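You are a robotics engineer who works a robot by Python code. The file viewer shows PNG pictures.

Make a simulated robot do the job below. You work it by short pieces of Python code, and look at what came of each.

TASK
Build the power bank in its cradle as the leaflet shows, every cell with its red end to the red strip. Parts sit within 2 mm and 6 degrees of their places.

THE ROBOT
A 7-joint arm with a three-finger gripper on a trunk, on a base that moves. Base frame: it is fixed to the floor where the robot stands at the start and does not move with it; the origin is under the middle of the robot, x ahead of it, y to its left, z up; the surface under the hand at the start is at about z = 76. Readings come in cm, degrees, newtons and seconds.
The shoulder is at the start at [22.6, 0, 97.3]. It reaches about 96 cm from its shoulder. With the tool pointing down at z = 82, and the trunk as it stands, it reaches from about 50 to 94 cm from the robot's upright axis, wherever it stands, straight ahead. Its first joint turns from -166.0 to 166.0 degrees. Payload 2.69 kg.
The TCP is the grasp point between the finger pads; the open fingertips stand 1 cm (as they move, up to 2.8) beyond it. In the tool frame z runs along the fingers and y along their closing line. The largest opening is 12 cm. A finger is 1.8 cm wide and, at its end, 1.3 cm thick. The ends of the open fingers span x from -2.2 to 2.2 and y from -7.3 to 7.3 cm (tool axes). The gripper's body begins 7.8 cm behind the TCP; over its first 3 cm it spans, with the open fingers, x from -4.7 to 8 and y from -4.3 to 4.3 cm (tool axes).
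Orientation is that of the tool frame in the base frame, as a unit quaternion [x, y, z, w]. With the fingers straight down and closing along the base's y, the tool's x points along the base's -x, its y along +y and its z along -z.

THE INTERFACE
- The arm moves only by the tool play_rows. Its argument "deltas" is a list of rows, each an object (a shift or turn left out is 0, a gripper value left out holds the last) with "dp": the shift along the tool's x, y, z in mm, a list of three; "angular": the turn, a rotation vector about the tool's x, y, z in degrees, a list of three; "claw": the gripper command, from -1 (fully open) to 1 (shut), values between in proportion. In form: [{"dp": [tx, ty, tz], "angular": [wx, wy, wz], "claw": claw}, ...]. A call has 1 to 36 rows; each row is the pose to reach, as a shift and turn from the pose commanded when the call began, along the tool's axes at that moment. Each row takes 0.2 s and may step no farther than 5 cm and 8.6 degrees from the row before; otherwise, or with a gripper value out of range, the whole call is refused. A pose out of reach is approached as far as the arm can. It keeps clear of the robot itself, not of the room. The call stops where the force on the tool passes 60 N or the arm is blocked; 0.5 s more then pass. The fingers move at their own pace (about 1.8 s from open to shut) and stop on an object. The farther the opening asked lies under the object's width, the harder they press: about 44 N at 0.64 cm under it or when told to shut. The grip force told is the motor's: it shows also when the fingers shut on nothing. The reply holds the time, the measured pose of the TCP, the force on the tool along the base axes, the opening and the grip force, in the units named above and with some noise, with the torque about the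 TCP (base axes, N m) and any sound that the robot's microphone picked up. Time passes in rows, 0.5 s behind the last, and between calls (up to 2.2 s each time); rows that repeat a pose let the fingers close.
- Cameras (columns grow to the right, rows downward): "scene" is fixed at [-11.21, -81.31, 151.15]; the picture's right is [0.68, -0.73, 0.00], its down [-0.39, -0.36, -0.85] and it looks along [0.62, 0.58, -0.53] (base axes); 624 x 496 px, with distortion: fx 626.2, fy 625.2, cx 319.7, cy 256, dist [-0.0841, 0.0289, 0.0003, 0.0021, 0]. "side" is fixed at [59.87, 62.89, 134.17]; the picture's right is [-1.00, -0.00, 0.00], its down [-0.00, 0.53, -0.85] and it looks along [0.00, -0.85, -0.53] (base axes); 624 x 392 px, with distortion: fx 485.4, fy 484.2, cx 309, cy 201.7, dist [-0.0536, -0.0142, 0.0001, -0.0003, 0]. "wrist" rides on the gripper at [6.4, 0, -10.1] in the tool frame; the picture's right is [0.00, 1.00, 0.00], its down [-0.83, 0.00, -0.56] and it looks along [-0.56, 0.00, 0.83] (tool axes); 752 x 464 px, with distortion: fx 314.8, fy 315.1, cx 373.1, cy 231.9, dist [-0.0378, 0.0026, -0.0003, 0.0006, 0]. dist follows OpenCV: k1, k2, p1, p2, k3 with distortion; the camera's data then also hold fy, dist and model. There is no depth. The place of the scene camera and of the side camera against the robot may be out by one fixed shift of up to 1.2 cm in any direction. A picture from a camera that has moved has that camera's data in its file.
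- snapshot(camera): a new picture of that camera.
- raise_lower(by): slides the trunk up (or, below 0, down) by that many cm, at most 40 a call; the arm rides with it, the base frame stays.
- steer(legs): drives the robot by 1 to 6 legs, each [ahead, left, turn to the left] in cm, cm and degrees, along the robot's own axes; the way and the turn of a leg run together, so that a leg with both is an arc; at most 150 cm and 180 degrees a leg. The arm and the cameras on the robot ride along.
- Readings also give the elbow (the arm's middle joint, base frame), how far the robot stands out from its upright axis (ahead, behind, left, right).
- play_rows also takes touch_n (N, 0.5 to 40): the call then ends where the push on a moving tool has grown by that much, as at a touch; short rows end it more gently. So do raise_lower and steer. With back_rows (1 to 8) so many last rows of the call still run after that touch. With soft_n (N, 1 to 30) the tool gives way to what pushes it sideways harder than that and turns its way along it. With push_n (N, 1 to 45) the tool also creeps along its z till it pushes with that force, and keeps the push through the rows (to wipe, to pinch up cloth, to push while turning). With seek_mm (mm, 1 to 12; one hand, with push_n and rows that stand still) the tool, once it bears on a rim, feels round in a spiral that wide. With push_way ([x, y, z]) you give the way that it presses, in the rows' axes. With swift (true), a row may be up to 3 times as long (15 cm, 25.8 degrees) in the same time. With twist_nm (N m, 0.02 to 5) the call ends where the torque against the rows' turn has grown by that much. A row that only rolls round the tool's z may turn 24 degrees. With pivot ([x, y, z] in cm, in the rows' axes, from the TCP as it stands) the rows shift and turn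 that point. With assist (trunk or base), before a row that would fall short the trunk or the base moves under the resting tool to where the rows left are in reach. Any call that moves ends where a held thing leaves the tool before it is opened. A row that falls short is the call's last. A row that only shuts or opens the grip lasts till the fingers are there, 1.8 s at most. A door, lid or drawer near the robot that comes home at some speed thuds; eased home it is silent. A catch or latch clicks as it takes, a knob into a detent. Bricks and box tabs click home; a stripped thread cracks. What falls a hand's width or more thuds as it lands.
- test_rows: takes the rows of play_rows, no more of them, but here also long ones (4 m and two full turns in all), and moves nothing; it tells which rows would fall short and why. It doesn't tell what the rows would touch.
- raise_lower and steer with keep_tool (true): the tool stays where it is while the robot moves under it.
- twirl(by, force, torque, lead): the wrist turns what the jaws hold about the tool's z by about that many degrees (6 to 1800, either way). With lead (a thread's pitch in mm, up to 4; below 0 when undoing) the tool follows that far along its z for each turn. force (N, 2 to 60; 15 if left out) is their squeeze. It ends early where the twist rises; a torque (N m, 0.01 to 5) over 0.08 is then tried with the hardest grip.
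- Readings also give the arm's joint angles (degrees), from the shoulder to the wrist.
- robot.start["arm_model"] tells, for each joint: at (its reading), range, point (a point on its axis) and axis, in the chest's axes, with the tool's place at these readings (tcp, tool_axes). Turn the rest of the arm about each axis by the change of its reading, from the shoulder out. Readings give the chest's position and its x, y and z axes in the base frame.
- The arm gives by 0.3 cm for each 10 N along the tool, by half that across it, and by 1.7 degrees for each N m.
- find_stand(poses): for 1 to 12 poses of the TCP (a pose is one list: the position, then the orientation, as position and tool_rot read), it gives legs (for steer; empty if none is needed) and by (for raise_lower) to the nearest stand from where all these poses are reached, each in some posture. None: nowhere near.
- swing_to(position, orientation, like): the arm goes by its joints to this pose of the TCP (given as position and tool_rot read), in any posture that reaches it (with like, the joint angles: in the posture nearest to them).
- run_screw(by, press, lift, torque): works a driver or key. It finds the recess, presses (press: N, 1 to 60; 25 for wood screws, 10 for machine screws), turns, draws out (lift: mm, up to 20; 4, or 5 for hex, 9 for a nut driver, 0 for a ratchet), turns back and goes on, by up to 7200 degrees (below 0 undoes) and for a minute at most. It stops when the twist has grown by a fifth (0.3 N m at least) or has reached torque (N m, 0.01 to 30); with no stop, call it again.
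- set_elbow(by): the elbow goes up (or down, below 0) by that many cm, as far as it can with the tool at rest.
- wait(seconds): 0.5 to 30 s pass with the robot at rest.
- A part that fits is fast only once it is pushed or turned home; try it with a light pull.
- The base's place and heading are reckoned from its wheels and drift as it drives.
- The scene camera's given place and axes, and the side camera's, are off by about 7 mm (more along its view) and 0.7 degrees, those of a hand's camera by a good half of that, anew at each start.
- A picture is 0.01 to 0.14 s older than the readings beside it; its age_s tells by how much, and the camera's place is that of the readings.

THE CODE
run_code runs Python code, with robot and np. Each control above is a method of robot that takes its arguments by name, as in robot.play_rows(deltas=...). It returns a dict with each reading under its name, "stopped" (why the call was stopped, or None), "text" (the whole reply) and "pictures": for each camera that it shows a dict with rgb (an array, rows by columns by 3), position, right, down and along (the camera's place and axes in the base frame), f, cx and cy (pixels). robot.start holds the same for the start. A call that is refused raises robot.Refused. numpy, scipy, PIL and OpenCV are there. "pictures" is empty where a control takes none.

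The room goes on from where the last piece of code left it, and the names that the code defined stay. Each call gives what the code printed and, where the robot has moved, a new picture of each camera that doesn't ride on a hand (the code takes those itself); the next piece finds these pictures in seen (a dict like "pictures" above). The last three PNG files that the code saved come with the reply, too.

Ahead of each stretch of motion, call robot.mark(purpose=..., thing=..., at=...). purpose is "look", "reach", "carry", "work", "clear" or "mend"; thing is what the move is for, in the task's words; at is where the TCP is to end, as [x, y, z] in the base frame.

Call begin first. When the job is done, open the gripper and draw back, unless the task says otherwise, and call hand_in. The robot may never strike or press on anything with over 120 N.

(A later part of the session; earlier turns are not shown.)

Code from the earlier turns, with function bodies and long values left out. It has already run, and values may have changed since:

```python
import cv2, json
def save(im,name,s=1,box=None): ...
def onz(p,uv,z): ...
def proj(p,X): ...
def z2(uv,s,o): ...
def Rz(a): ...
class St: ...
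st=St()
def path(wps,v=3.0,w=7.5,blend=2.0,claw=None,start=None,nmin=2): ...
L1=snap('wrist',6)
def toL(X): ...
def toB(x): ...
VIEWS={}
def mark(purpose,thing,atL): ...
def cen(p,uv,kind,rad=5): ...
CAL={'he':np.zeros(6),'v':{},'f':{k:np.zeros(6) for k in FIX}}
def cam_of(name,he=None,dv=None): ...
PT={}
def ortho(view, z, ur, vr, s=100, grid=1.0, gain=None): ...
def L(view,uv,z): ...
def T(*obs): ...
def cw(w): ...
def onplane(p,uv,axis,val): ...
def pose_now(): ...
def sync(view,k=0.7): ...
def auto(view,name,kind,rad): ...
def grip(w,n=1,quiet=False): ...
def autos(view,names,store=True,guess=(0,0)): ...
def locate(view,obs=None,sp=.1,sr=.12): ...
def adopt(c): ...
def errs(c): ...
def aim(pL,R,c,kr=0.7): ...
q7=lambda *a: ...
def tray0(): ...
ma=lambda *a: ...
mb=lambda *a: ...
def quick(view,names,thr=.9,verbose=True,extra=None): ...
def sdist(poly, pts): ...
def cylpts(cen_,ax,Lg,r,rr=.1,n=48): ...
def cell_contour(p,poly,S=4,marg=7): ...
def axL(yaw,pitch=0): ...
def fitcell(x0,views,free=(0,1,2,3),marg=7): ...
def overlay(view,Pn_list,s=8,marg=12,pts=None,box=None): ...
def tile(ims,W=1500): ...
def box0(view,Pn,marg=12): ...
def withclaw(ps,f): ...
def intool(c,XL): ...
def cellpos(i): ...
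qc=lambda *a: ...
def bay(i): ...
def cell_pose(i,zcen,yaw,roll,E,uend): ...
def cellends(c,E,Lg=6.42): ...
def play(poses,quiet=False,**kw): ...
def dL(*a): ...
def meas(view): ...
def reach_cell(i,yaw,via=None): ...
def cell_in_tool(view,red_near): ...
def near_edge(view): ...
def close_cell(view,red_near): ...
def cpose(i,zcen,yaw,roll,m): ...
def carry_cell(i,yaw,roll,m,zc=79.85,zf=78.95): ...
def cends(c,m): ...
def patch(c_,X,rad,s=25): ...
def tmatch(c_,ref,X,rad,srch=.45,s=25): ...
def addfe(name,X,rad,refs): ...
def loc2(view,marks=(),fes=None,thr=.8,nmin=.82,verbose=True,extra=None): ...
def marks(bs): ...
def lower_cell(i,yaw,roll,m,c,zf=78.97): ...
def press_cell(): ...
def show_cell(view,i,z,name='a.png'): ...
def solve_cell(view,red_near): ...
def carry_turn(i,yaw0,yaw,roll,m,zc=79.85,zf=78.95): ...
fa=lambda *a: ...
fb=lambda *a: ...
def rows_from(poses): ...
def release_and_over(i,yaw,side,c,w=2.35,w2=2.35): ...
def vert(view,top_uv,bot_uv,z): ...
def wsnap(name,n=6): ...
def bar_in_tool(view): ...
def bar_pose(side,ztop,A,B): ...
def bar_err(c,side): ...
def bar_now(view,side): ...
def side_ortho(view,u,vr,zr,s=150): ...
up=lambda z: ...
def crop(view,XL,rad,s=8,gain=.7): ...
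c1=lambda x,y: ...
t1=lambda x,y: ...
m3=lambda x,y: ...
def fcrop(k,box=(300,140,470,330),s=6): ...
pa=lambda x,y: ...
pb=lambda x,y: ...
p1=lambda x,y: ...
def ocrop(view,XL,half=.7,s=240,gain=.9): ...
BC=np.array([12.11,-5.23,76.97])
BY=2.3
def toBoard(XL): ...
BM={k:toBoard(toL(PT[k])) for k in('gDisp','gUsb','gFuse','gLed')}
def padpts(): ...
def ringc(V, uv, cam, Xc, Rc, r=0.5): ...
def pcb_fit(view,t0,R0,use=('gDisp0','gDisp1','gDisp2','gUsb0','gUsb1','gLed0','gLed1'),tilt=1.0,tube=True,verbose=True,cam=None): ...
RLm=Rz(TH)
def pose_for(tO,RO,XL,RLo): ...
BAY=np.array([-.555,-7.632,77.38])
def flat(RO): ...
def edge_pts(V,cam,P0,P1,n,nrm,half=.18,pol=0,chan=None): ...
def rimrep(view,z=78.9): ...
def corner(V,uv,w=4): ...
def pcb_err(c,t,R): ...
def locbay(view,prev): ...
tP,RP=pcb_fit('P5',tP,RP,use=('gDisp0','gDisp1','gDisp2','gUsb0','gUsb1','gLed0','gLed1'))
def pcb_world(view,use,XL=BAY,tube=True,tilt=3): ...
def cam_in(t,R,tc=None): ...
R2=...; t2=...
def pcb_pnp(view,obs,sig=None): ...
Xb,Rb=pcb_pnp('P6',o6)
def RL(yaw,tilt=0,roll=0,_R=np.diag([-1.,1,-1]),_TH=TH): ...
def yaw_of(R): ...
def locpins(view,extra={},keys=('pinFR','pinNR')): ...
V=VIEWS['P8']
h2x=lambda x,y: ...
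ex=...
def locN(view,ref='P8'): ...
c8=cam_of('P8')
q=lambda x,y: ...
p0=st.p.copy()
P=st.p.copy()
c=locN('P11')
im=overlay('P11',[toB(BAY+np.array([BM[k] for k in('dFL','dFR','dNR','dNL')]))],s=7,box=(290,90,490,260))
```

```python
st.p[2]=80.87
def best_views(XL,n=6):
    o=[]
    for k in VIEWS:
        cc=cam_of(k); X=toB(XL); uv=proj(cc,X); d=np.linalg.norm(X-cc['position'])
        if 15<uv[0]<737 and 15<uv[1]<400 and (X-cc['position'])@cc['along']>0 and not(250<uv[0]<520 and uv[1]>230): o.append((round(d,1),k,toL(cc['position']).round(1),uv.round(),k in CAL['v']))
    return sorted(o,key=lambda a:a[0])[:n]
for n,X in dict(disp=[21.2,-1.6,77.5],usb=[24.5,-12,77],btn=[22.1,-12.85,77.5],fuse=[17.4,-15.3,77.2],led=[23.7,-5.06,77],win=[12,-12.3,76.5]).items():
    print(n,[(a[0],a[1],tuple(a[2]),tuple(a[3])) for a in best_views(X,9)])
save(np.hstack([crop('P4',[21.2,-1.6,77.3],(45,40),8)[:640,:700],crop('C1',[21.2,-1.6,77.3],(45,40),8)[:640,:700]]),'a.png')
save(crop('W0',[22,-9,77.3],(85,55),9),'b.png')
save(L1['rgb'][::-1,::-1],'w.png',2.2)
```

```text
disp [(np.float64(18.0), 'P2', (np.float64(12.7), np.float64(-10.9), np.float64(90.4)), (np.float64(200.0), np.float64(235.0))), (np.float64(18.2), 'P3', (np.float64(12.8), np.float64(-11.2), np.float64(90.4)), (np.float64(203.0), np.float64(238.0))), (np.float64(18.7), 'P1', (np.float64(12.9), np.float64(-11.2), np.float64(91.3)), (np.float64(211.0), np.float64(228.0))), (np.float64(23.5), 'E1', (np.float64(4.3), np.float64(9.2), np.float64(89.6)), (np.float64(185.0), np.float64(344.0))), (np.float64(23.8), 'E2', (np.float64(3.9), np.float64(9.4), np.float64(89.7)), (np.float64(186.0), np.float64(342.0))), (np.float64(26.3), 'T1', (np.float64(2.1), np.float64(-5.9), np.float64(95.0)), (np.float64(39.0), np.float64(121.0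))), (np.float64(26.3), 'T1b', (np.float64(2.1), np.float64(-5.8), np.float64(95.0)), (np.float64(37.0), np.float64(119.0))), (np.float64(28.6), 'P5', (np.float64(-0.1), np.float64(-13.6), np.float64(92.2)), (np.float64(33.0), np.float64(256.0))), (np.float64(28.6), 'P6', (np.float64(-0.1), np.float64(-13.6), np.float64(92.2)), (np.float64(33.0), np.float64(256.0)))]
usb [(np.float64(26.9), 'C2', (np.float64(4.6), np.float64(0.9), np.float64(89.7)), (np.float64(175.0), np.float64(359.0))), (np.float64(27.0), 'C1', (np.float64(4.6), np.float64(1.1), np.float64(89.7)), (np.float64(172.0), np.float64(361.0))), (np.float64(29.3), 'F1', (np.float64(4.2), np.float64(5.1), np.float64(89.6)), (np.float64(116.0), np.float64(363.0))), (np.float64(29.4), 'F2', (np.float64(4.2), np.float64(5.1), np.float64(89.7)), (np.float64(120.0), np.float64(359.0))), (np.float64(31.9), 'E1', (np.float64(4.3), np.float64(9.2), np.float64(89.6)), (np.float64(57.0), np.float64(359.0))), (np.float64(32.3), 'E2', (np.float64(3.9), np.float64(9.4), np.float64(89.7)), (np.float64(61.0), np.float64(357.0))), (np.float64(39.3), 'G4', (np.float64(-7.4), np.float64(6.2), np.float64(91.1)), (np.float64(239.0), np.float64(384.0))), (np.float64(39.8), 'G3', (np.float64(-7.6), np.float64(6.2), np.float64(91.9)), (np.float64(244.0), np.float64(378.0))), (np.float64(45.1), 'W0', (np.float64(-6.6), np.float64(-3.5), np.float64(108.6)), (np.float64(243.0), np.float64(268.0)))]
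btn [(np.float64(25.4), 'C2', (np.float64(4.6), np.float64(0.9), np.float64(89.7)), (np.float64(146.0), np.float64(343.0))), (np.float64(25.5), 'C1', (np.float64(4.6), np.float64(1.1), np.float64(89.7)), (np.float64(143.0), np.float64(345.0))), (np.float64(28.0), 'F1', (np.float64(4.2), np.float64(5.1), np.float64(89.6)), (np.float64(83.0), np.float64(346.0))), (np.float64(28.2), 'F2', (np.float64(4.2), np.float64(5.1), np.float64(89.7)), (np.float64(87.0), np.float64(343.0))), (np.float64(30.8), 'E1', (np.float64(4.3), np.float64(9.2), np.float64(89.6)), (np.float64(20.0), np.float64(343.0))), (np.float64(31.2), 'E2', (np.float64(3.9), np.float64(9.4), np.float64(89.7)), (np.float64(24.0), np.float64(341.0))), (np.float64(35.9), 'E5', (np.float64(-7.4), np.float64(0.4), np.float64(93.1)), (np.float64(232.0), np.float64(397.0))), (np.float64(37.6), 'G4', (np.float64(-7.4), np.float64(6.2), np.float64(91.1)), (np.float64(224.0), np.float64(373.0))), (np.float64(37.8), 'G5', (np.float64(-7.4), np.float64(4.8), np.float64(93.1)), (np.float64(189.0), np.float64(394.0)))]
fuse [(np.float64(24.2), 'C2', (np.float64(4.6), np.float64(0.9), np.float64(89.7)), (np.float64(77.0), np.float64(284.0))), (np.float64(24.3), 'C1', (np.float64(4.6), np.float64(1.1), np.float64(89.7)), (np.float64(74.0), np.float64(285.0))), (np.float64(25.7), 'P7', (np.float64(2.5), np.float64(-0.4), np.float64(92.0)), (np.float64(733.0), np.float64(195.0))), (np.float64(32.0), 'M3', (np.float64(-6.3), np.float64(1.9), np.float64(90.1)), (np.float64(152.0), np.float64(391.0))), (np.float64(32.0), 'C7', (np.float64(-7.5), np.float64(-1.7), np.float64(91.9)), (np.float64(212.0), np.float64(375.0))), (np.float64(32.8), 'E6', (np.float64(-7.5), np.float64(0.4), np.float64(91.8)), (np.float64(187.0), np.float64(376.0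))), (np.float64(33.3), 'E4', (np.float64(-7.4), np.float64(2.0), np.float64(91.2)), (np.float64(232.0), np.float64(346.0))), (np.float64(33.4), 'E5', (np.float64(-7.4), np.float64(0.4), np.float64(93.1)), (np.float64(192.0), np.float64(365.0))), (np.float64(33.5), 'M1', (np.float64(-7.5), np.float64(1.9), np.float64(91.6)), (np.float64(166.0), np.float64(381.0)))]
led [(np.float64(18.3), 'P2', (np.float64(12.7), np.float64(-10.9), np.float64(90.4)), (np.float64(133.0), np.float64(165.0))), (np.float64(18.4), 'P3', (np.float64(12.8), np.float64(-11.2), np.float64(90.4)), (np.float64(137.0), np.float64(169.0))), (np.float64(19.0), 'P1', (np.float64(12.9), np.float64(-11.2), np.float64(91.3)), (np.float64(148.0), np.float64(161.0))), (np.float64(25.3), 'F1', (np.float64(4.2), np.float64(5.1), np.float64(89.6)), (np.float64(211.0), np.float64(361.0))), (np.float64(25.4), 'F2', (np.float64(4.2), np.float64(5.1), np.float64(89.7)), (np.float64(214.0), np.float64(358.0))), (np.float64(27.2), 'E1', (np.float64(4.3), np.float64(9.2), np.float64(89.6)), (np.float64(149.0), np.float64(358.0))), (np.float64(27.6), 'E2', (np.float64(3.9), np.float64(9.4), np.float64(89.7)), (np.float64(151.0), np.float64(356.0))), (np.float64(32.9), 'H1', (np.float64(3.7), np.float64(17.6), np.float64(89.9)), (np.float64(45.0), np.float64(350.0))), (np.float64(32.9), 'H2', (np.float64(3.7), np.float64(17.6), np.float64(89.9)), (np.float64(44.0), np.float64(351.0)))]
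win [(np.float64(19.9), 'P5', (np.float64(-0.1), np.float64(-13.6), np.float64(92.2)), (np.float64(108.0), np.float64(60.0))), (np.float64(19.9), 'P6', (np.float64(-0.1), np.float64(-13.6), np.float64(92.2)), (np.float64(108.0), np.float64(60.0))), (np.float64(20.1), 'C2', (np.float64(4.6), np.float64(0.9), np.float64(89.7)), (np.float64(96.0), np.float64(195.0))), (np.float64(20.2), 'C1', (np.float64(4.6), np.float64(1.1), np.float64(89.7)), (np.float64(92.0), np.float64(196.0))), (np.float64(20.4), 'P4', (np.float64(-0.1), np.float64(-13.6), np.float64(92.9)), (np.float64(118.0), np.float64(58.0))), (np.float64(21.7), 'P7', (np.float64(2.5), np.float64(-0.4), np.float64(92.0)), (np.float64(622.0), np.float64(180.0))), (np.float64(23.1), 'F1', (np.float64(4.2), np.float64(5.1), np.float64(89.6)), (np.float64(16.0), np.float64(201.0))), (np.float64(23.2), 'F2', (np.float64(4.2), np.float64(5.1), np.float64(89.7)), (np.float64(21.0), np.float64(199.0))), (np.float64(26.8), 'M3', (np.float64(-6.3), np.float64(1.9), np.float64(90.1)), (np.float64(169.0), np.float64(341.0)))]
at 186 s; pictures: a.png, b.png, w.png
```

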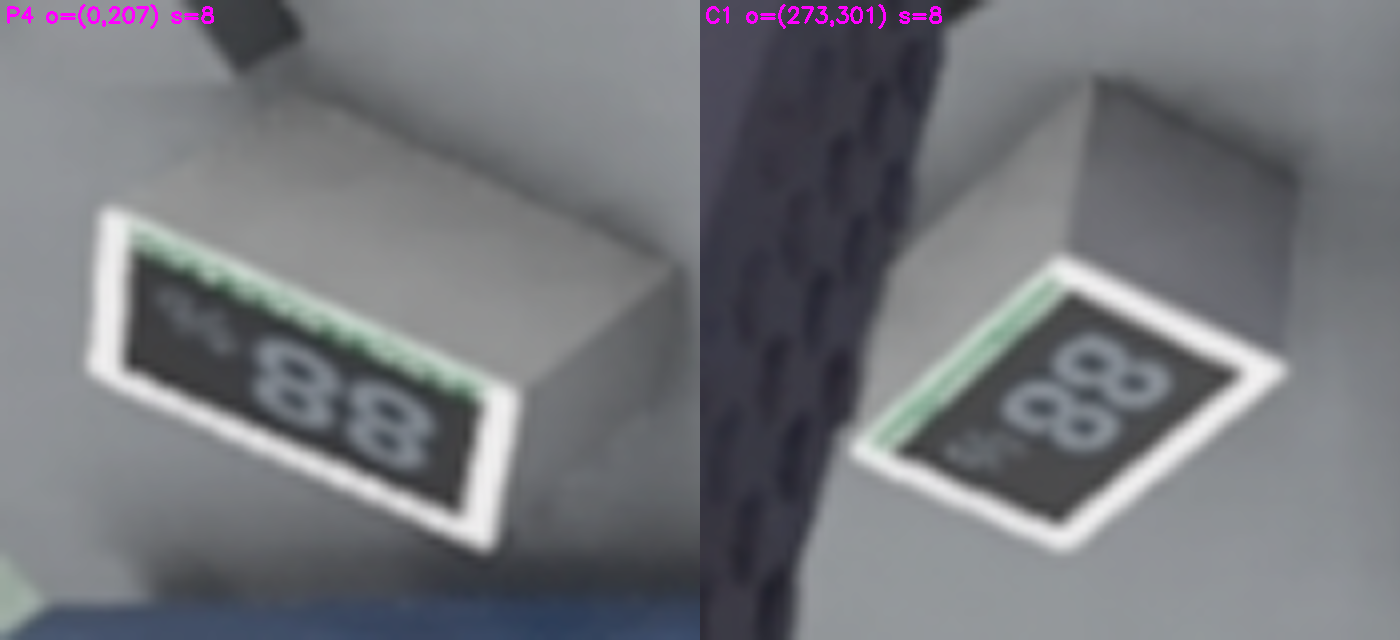

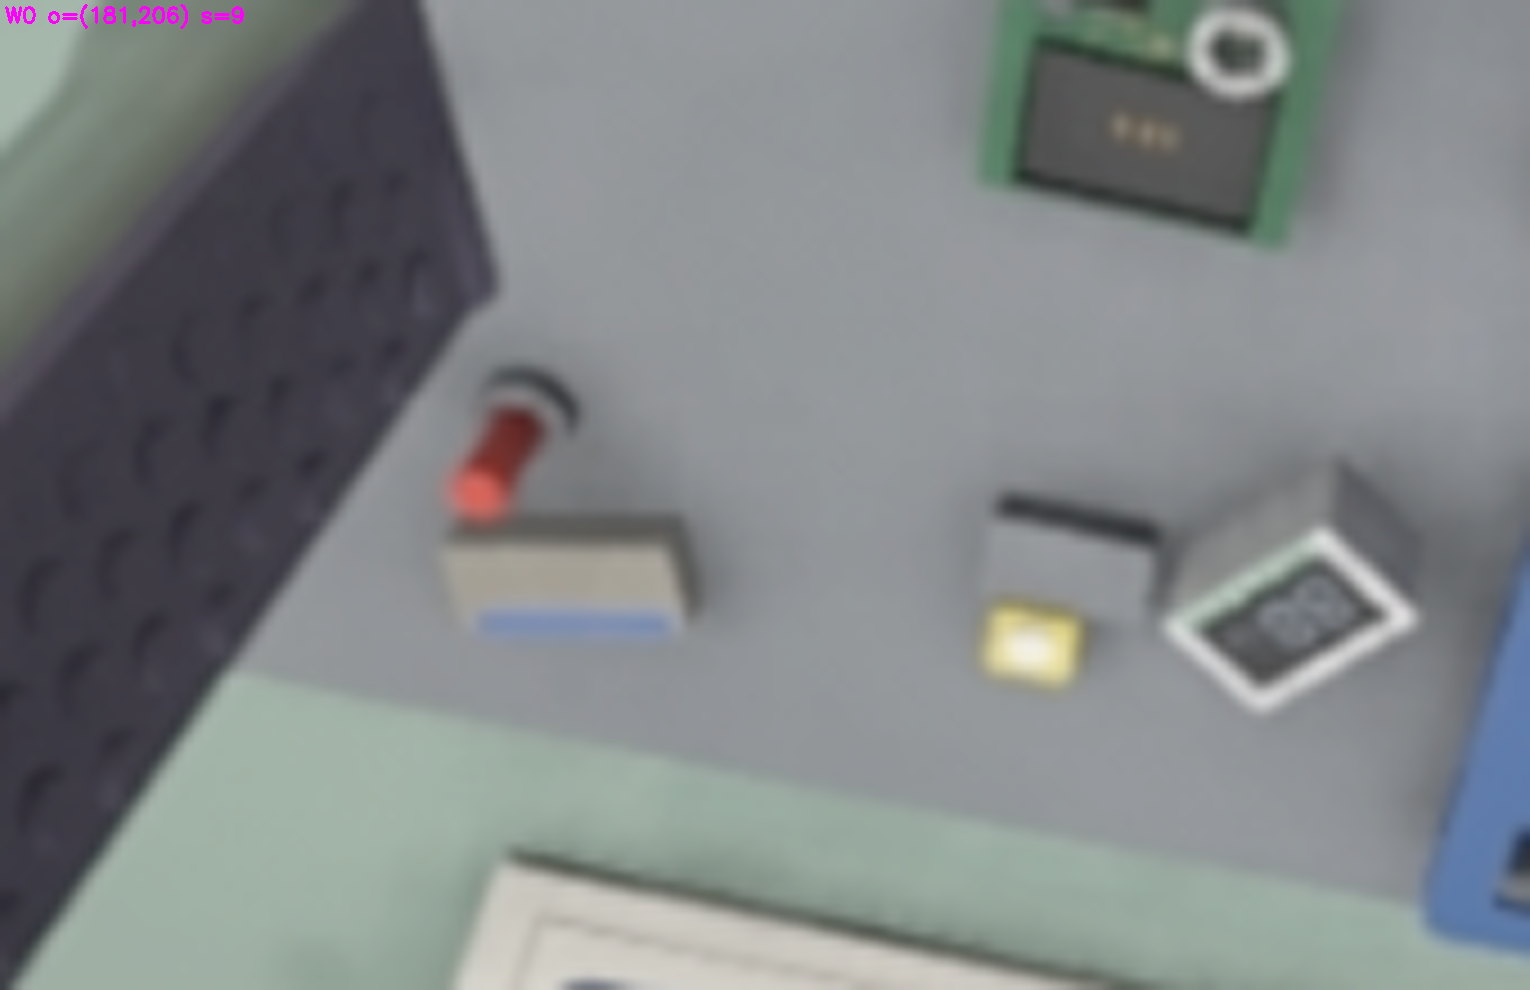

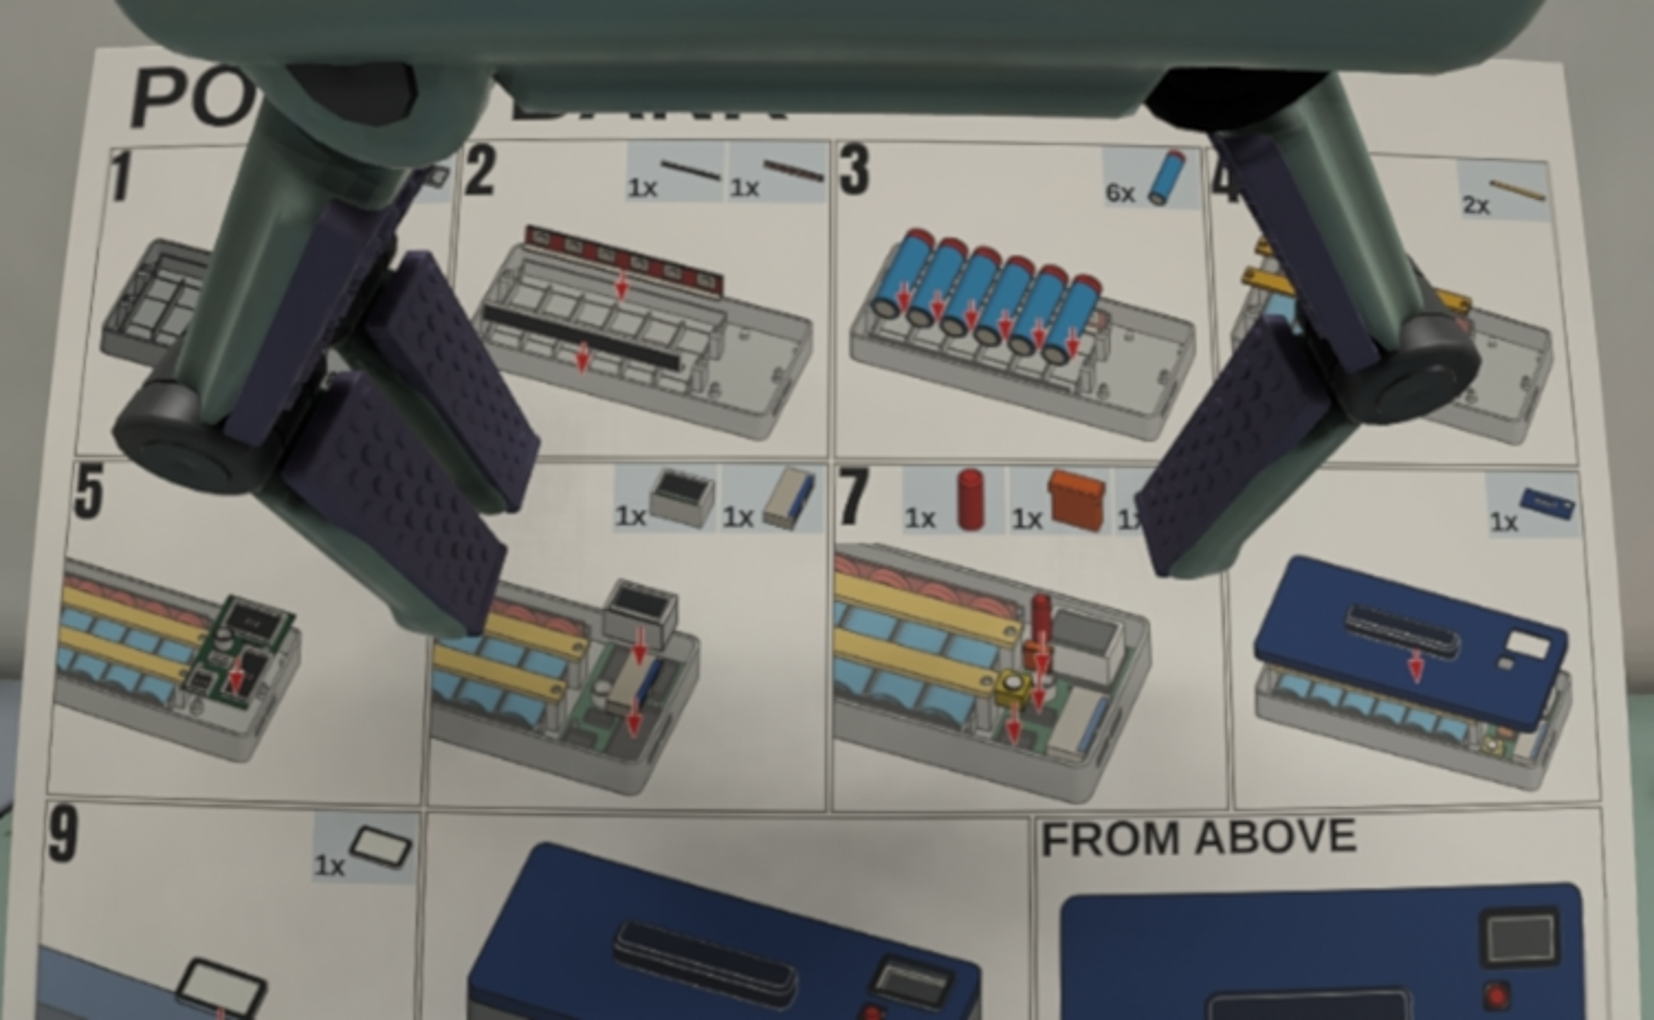

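```python
a_=lambda x,y:('P1',z2((x,y),9,(125,126))); b_=lambda x,y:('P4',z2((x,y),8,(0,207))); c_=lambda x,y:('C1',z2((x-700,y),8,(273,301)))
DC={}
for n,o in dict(A=(a_(545,718),b_(105,203),c_(848,450)),B=(a_(1044,1000),b_(522,392),c_(1062,254)),C=(a_(897,1222),b_(492,555),c_(1290,370)),D=(a_(418,957),b_(85,372),c_(1065,556)),Bb=(a_(1135,840),b_(682,265),c_(1095,72))).items():
    DC[n]=T(*o)[0]; print(n,T(*o))
for p,q_ in(('A','B'),('D','C'),('B','C'),('A','D')): d=DC[p]-DC[q_]; print(p,q_,np.linalg.norm(d[:2]).round(2),np.degrees(np.arctan2(d[1],d[0])).round(1))
print('centre',np.mean([DC[k] for k in 'ABCD'],0))
im=L1['rgb'][::-1,::-1]; save(np.hstack([im[205:365,260:385],im[205:365,420:545]]),'w.png',6)
save(crop('C1',[21,-13,77.2],(75,60),10),'a.png')
save(np.hstack([crop('P7',[17.4,-15.3,77.2],(40,30),10)[:600,:590],crop('P7',[12,-12.3,76.5],(45,30),10)[:600,:900]]),'b.png')
```

```text
A (array([21.89, -3.21, 77.91]), np.float64(1.5))
B (array([19.46, -1.43, 77.9 ]), np.float64(1.3))
C (array([20.63,  0.23, 77.98]), np.float64(1.5))
D (array([23.09, -1.59, 77.97]), np.float64(1.4))
Bb (array([19.5 , -1.43, 76.14]), np.float64(1.3))
A B 3.01 -36.2
D C 3.06 -36.5
B C 2.03 -125.2
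A D 2.02 -126.5
centre [21.268 -1.5   77.94 ]
at 186 s; pictures: w.png, a.png, b.png
```

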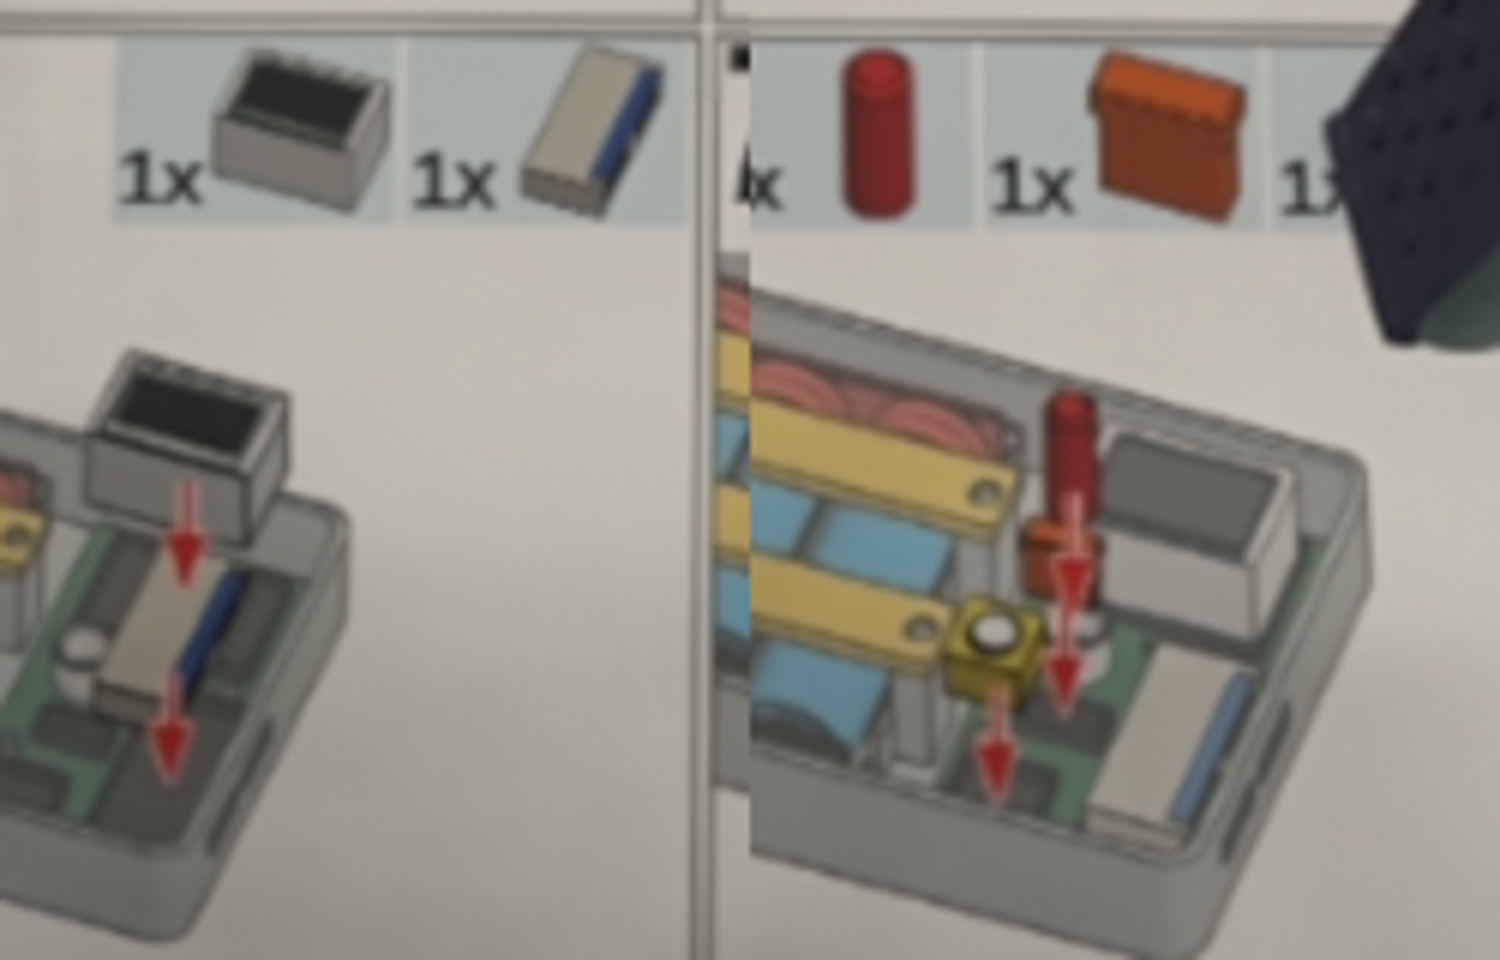

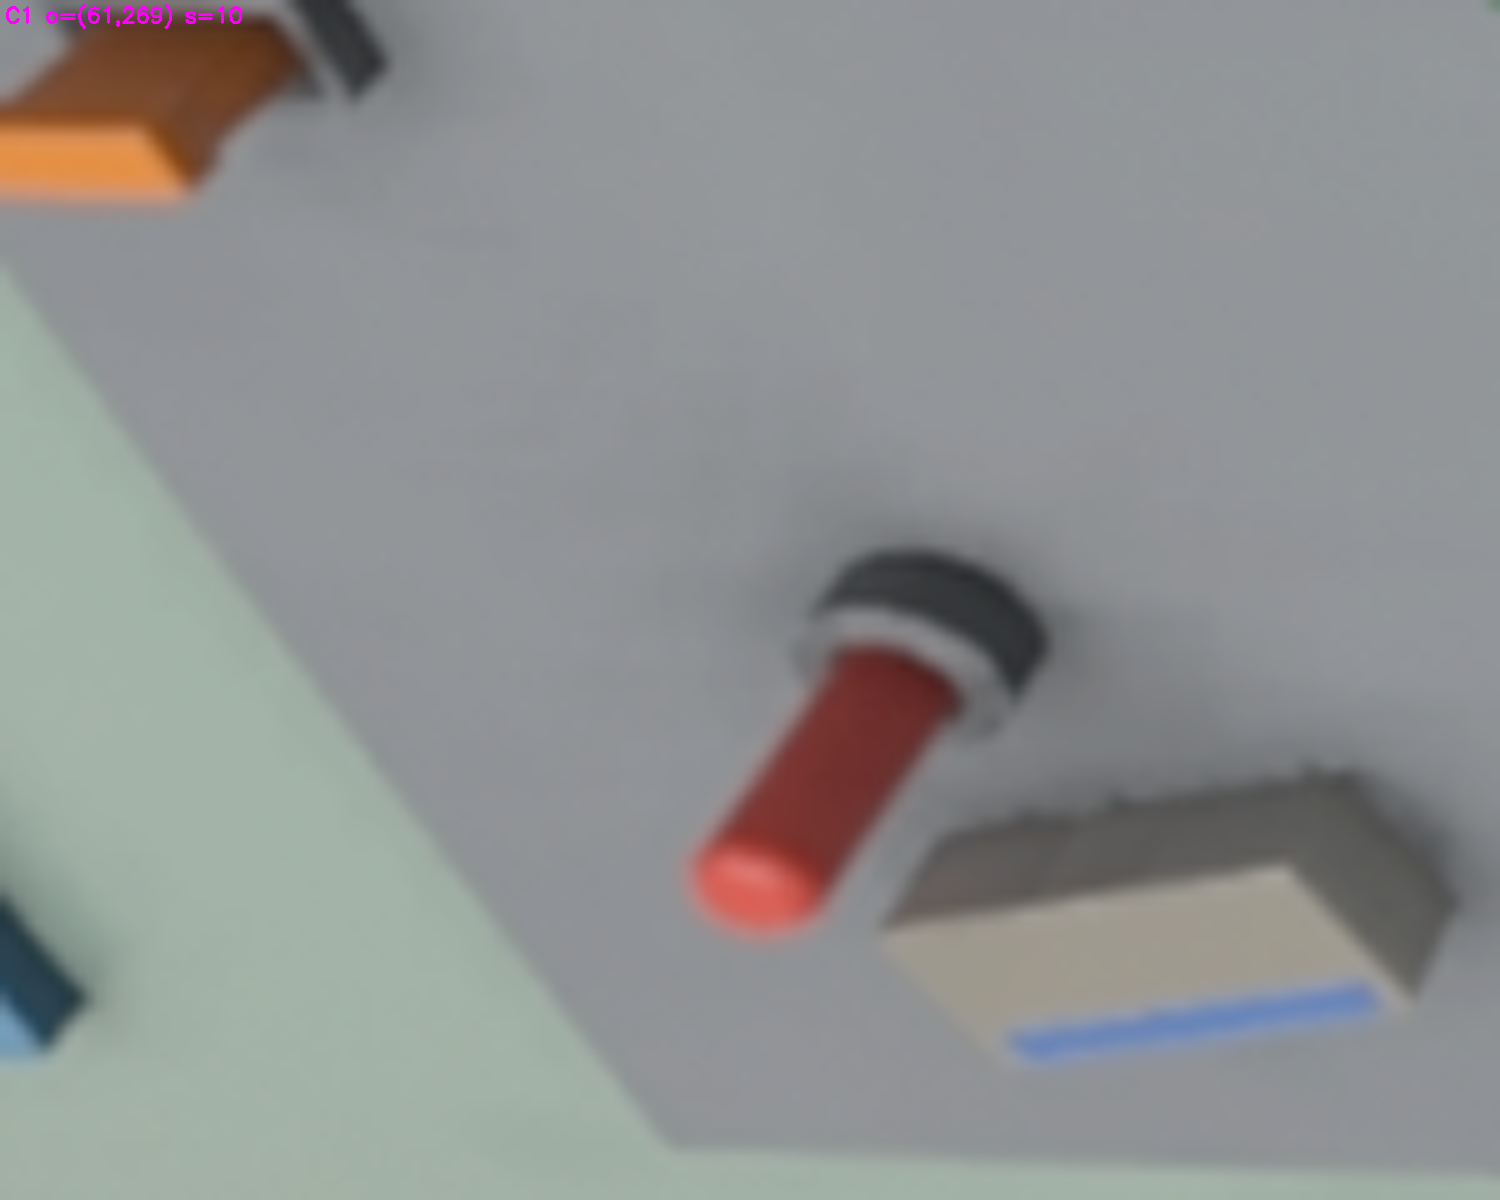

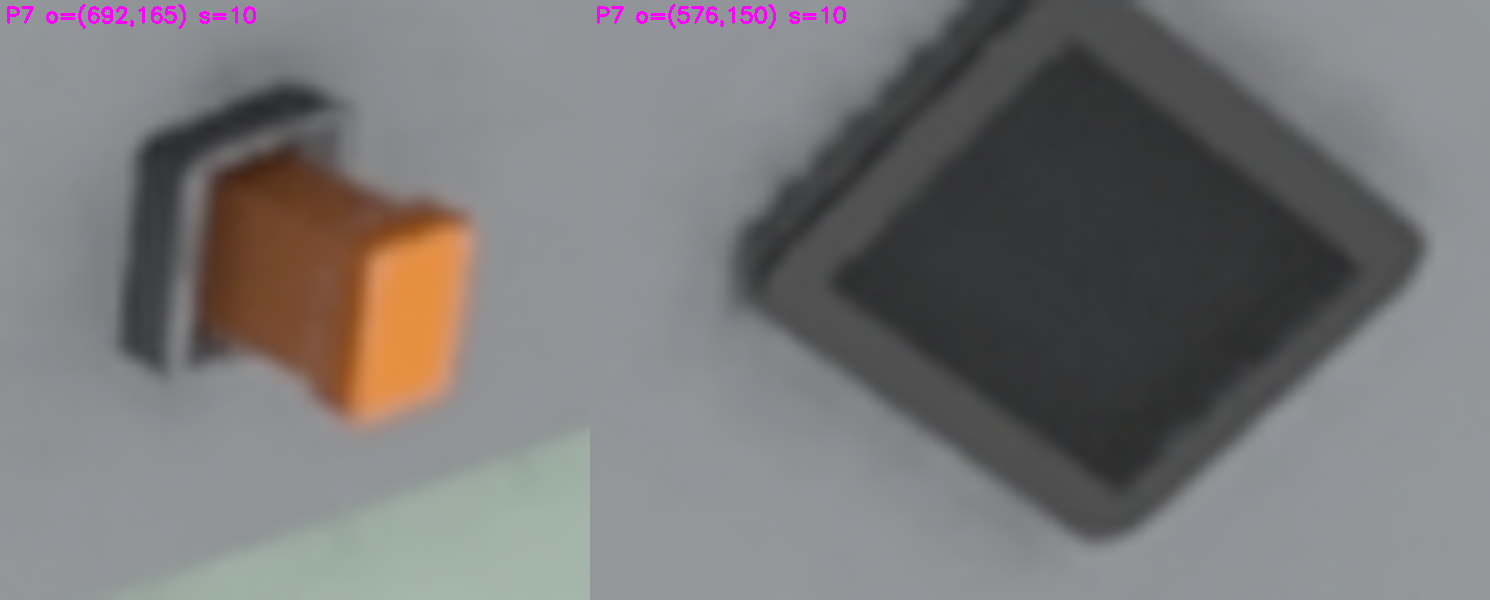

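```python
save(ortho('P1',77.95,(16.5,28),(-7,8),s=70,grid=1,gain=.8),'a.png')
cb=cam_in(t2,R2)
def ortho_obj(view,cb,z,xr,yr,s=200,gain=.55):
    xs=xr[1]-np.arange(int((xr[1]-xr[0])*s))/s; ys=yr[1]-np.arange(int((yr[1]-yr[0])*s))/s
    Y,X=np.meshgrid(ys,xs); uv=proj(cb,np.stack([X,Y,np.full_like(X,z)],-1)).astype(np.float32)
    im=cv2.remap(VIEWS[view]['rgb'].astype(np.float32),uv[...,0],uv[...,1],cv2.INTER_CUBIC); im=(255*(np.clip(im,0,255)/255.)**gain).astype(np.uint8)
    for x in np.arange(np.ceil(xr[0]*2)/2,xr[1],.5):
        cv2.putText(im,f'{x:g}',(2,int((xr[1]-x)*s)-2),0,.45,(255,255,0),1)
        for y in np.arange(np.ceil(yr[0]*2)/2,yr[1],.5): cv2.drawMarker(im,(int(round((yr[1]-y)*s)),int(round((xr[1]-x)*s))),(255,255,0),cv2.MARKER_CROSS,5,1)
    for y in np.arange(np.ceil(yr[0]*2)/2,yr[1],.5): cv2.putText(im,f'{y:g}',(int((yr[1]-y)*s)+2,im.shape[0]-4),0,.45,(255,255,0),1)
    return im
cc=cam_of('C1'); cbC=cam_in(toB(BC),RLm@Rz(BY),cc); cc=cam_of('T1'); cbT=cam_in(toB(BC),RLm@Rz(BY),cc)
save(np.hstack([ortho_obj('C1',cbC,.33,(-3.8,3.8),(-2.3,2.3),170),ortho_obj('P3',cam_in(*pcb_fit('P3',tP,RP,use=('gDisp0','gDisp1','gDisp2','gUsb0','gUsb1','gLed0','gLed1'))),.33,(-3.8,3.8),(-2.3,2.3),170)]),'b.png')
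save(crop('P1',[22,4,78],(90,70),8,.8),'w.png')
```

```text
pcb P3 t [0.892 0.362 3.315] drot [ 0.2   0.14 -0.  ] tube [-0.118  0.059  2.495] res [0.1 0.1 0.1 0.1 0.1 0.1 0.1 1.1]
at 186 s; pictures: a.png, b.png, w.png
```

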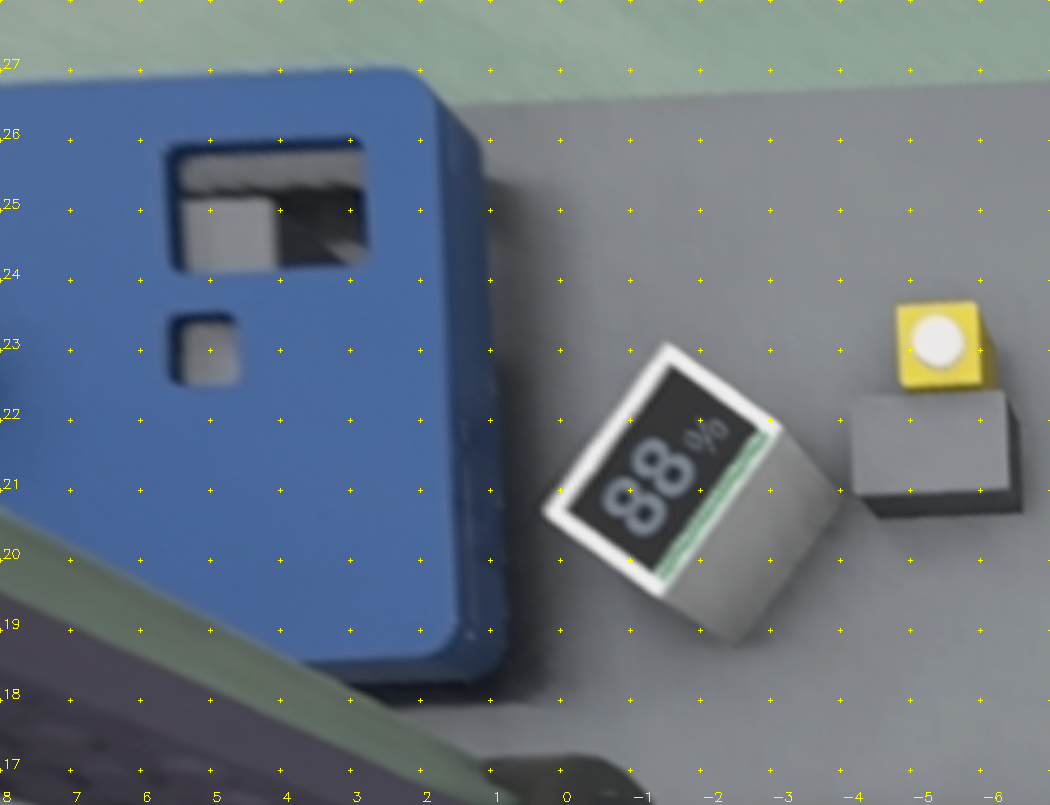

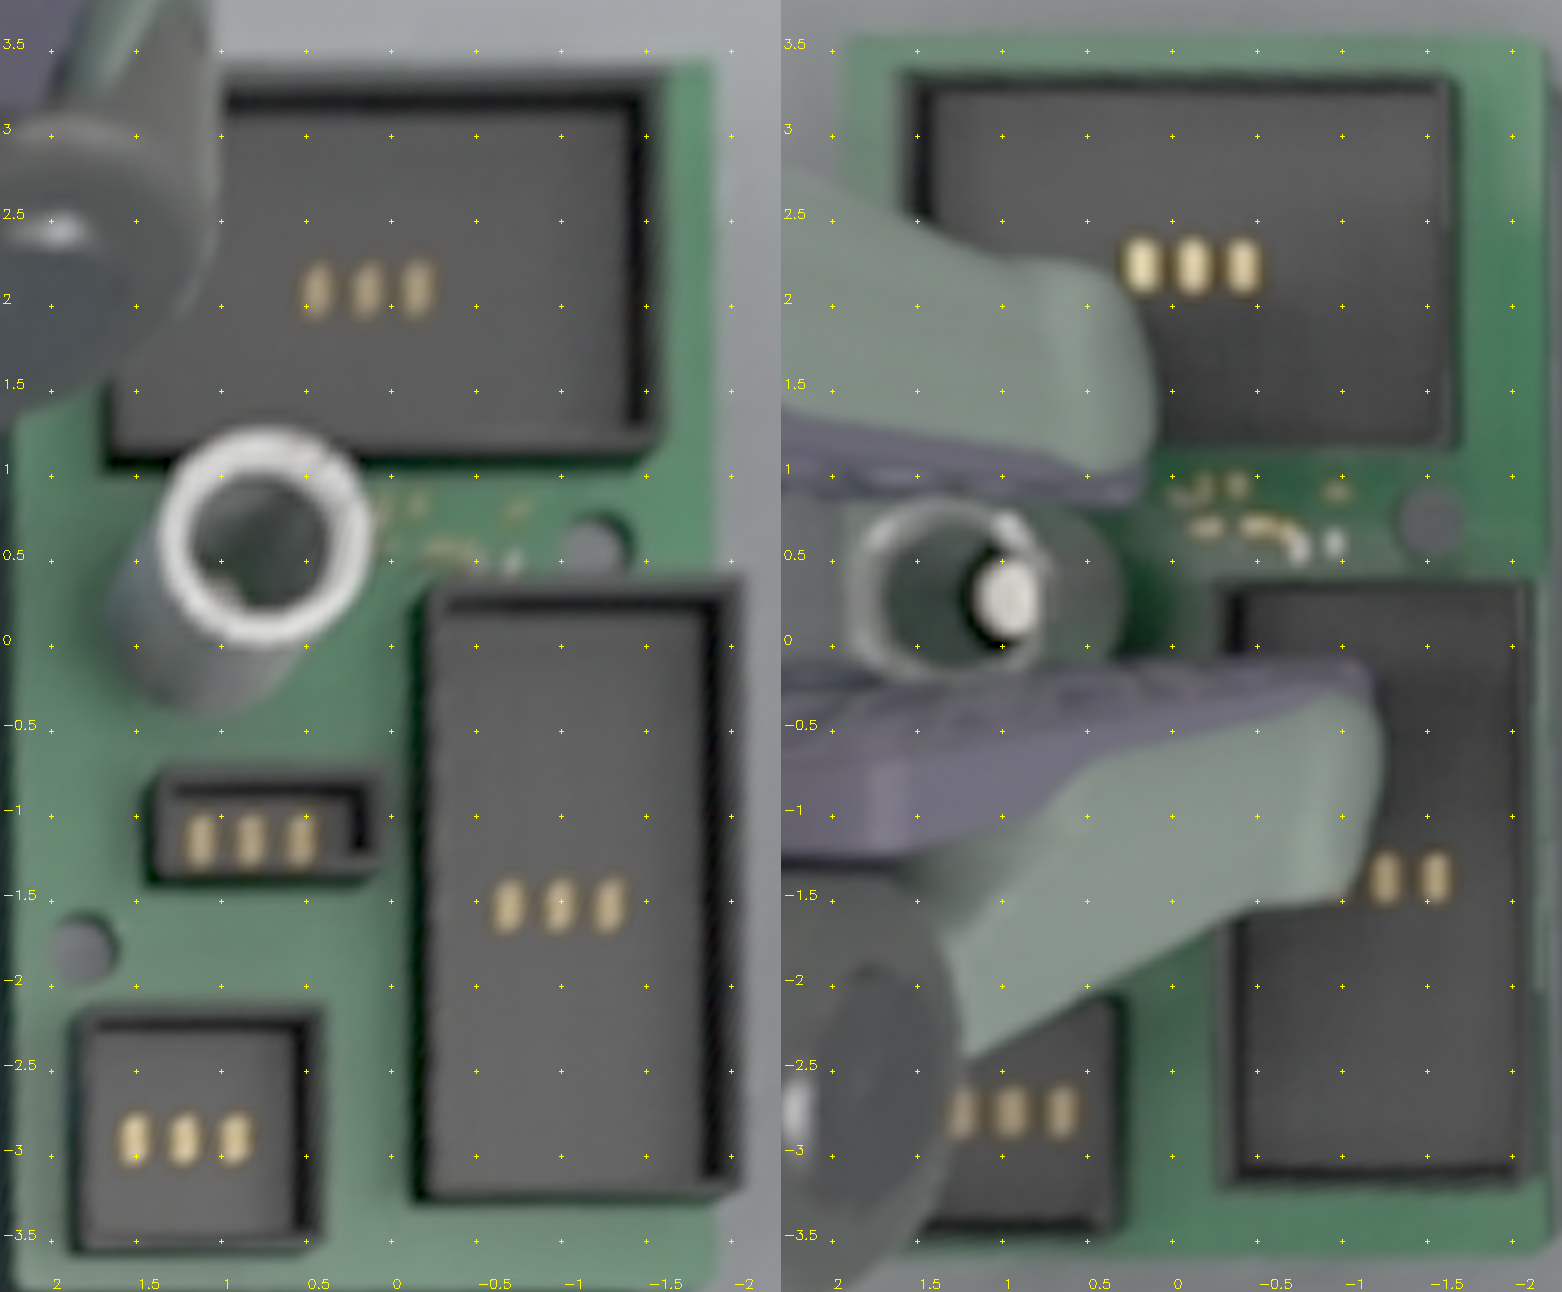

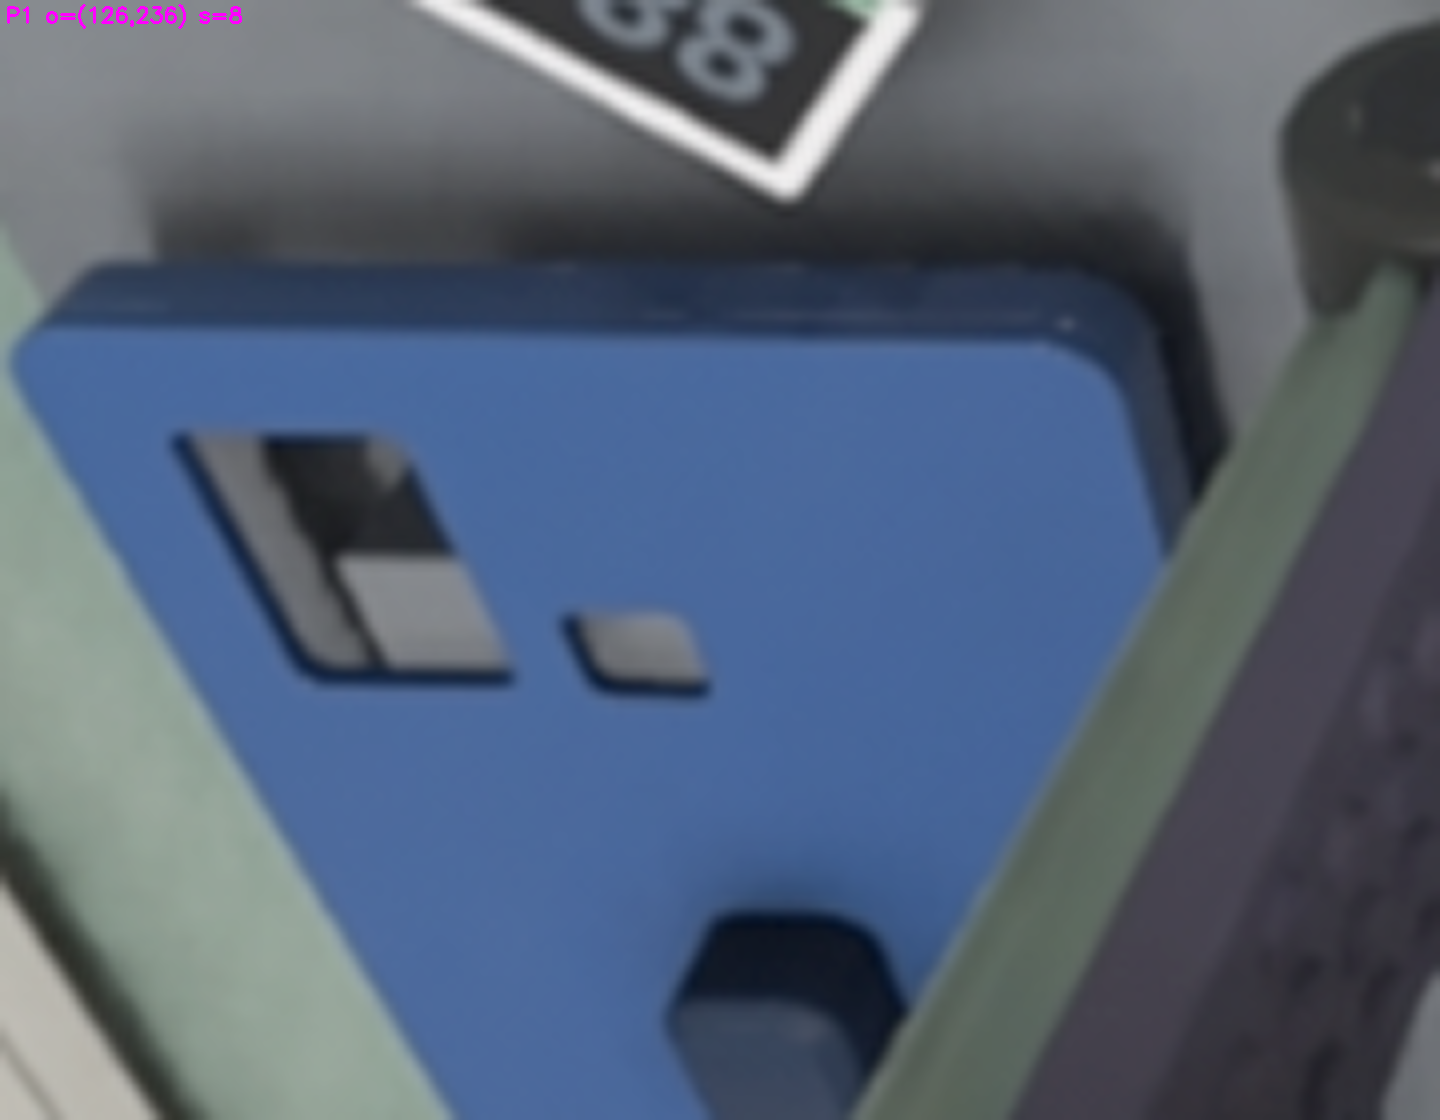

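```python
c1b=lambda x,y:('C1',z2((x,y),10,(61,269))); w0b=lambda x,y:('W0',z2((x,y),9,(181,206))); p7a=lambda x,y:('P7',z2((x,y),10,(692,165)))
save(np.hstack([cv2.resize(VIEWS[k]['rgb'][0:70,30:140],None,fx=7,fy=7,interpolation=cv2.INTER_CUBIC) for k in('P1','P3')]),'a.png')
print('usb bottom',[L(*c1b(x,y),76.27).round(2) for x,y in((945,832),(1355,770),(1462,900))])
for z in (77.05,77.15,77.25): print('usb top',z,[L(*c1b(x,y),z).round(2)[:2] for x,y in((880,932),(1288,865),(1420,1010),(1010,1075))])
print('P1 usb',T(c1b(1420,1010),('P1',h2x(147,93))),T(c1b(1288,865),('P1',h2x(216,70))))
print('btn',T(c1b(757,885),w0b(480,492)), L(*c1b(930,640),76.27))
c7=cam_of('P7')
V=VIEWS['P7']; ex={'pinFR':h2x(761,305),'pinNR':h2x(645,356),'spot':cen(V,h2x(197,67),'dark',7),'spot2':cen(V,h2x(408,263),'dark',5),'n3':h2x(1107,549)}
c7=loc2('P7',[],['spot'],extra=ex,thr=1.2)
print('fuse',T(p7a(368,255),c1b(145,122)),T(p7a(476,220),c1b(198,200)))
print([L(*p7a(x,y),77.75).round(2) for x,y in((368,255),(476,220),(452,395),(350,425))])
```

```text
usb bottom [array([ 24.59, -13.62,  76.27]), array([ 23.61, -10.37,  76.27]), array([ 25.07, -10.  ,  76.27])]
usb top 77.05 [array([ 24.63, -13.65]), array([ 23.59, -10.46]), array([ 25.22, -10.  ]), array([ 26.33, -13.31])]
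usb top 77.15 [array([ 24.47, -13.53]), array([ 23.44, -10.37]), array([25.06, -9.91]), array([ 26.16, -13.2 ])]
usb top 77.25 [array([ 24.32, -13.42]), array([ 23.29, -10.28]), array([24.89, -9.82]), array([ 25.99, -13.08])]
P1 usb (array([25.15, -9.97, 77.08]), np.float64(0.2)) (array([ 23.49, -10.4 ,  77.12]), np.float64(0.0))
btn (array([ 22.2 , -12.81,  78.31]), np.float64(0.1)) [ 22.43  -12.963  76.27 ]
loc P7 spot pinFR pinNR spot2 n3 | d [-0.1  -0.13  0.04] max 0.6 rel [ 0.287 -8.739 81.992] err [-0.14  0.52  1.12] rot [-0.04 -0.47 40.19]
fuse (array([ 16.89, -14.82,  77.4 ]), np.float64(0.8)) (array([ 17.65, -15.03,  77.21]), np.float64(0.4))
[array([ 16.59, -14.51,  77.75]), array([ 17.12, -14.52,  77.75]), array([ 17.19, -15.68,  77.75]), array([ 16.67, -15.66,  77.75])]
at 186 s; pictures: a.png
```

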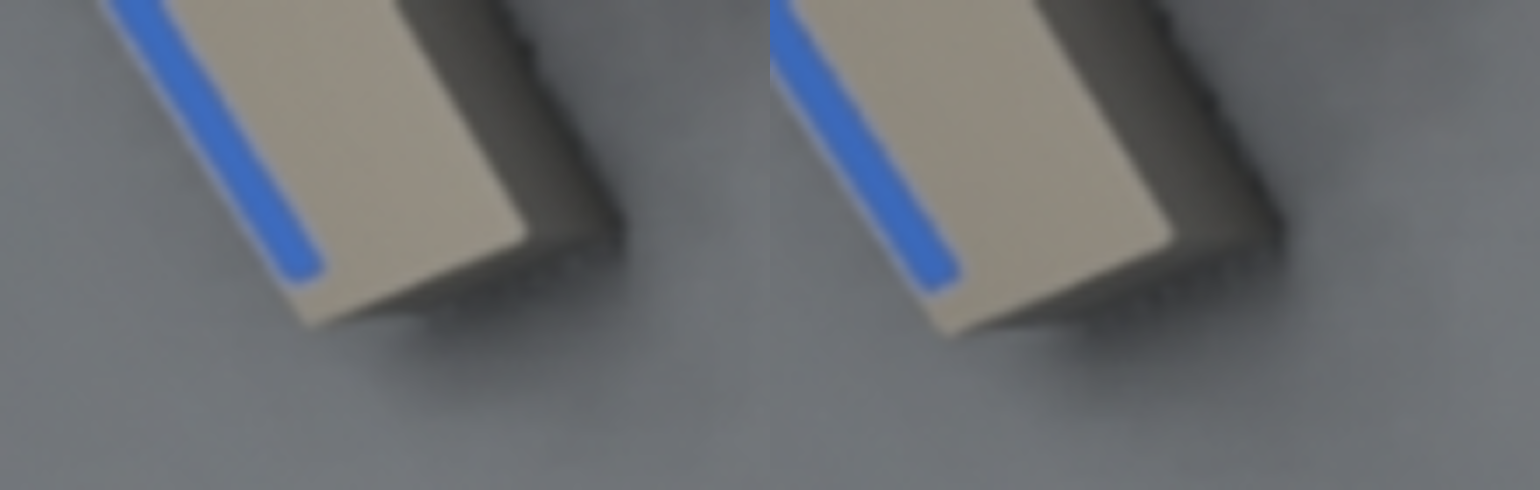

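```python
GC=np.array([-.08,-.03,0])   # centre between the pads in my tool frame
DISP=np.array([21.27,-1.5,77.96]); Rg=RL(143.7)
Ph=toB(DISP+[0,0,3.55])-Rg@GC
mark('clear','circuit board',toL(st.p)+[0,0,1.6])
p0=st.p.copy()
ps=path([(p0+[0,0,2.2],st.R),(p0+dL(3,.8,3.2),RL(197)),(Ph+dL(-2,-.5,1.6),Rg),(Ph,Rg)],v=2.6,blend=1.0)
ps=withclaw(ps,lambda i,p:1.0 if p[0]<2 else cw(2.7))
k=next(i for i,a in enumerate(ps) if toL(a[0])[2]>82.6)
print([toL(a[0]).round(1) for a in ps[:5]],len(ps))
mark('reach','display',toL(Ph)-[0,0,1])
r=play(ps)
wsnap('Q1'); c=cam_of('Q1'); save(VIEWS['Q1']['rgb'],'w.png',2)
```

```text
[array([-0.1, -7.3, 81.7]), array([ 0.7, -7.1, 83.4]), array([ 3.1, -6.5, 84. ]), array([ 5.3, -5.8, 83.9]), array([ 7.6, -5.2, 83.8])] 12
t 188.3 pL [21.25 -1.51 81.62] cmd [21.32 -1.57 81.51] F [ 0.3 -0.  -0.2] T [-0.01  0.05  0.02] w 2.68 gf 0.1 j [-14.3, 97.2, 86.1, 83.0, 83.1, 94.9, -16.0]
at 188 s; pictures: scene, side, w.png
```

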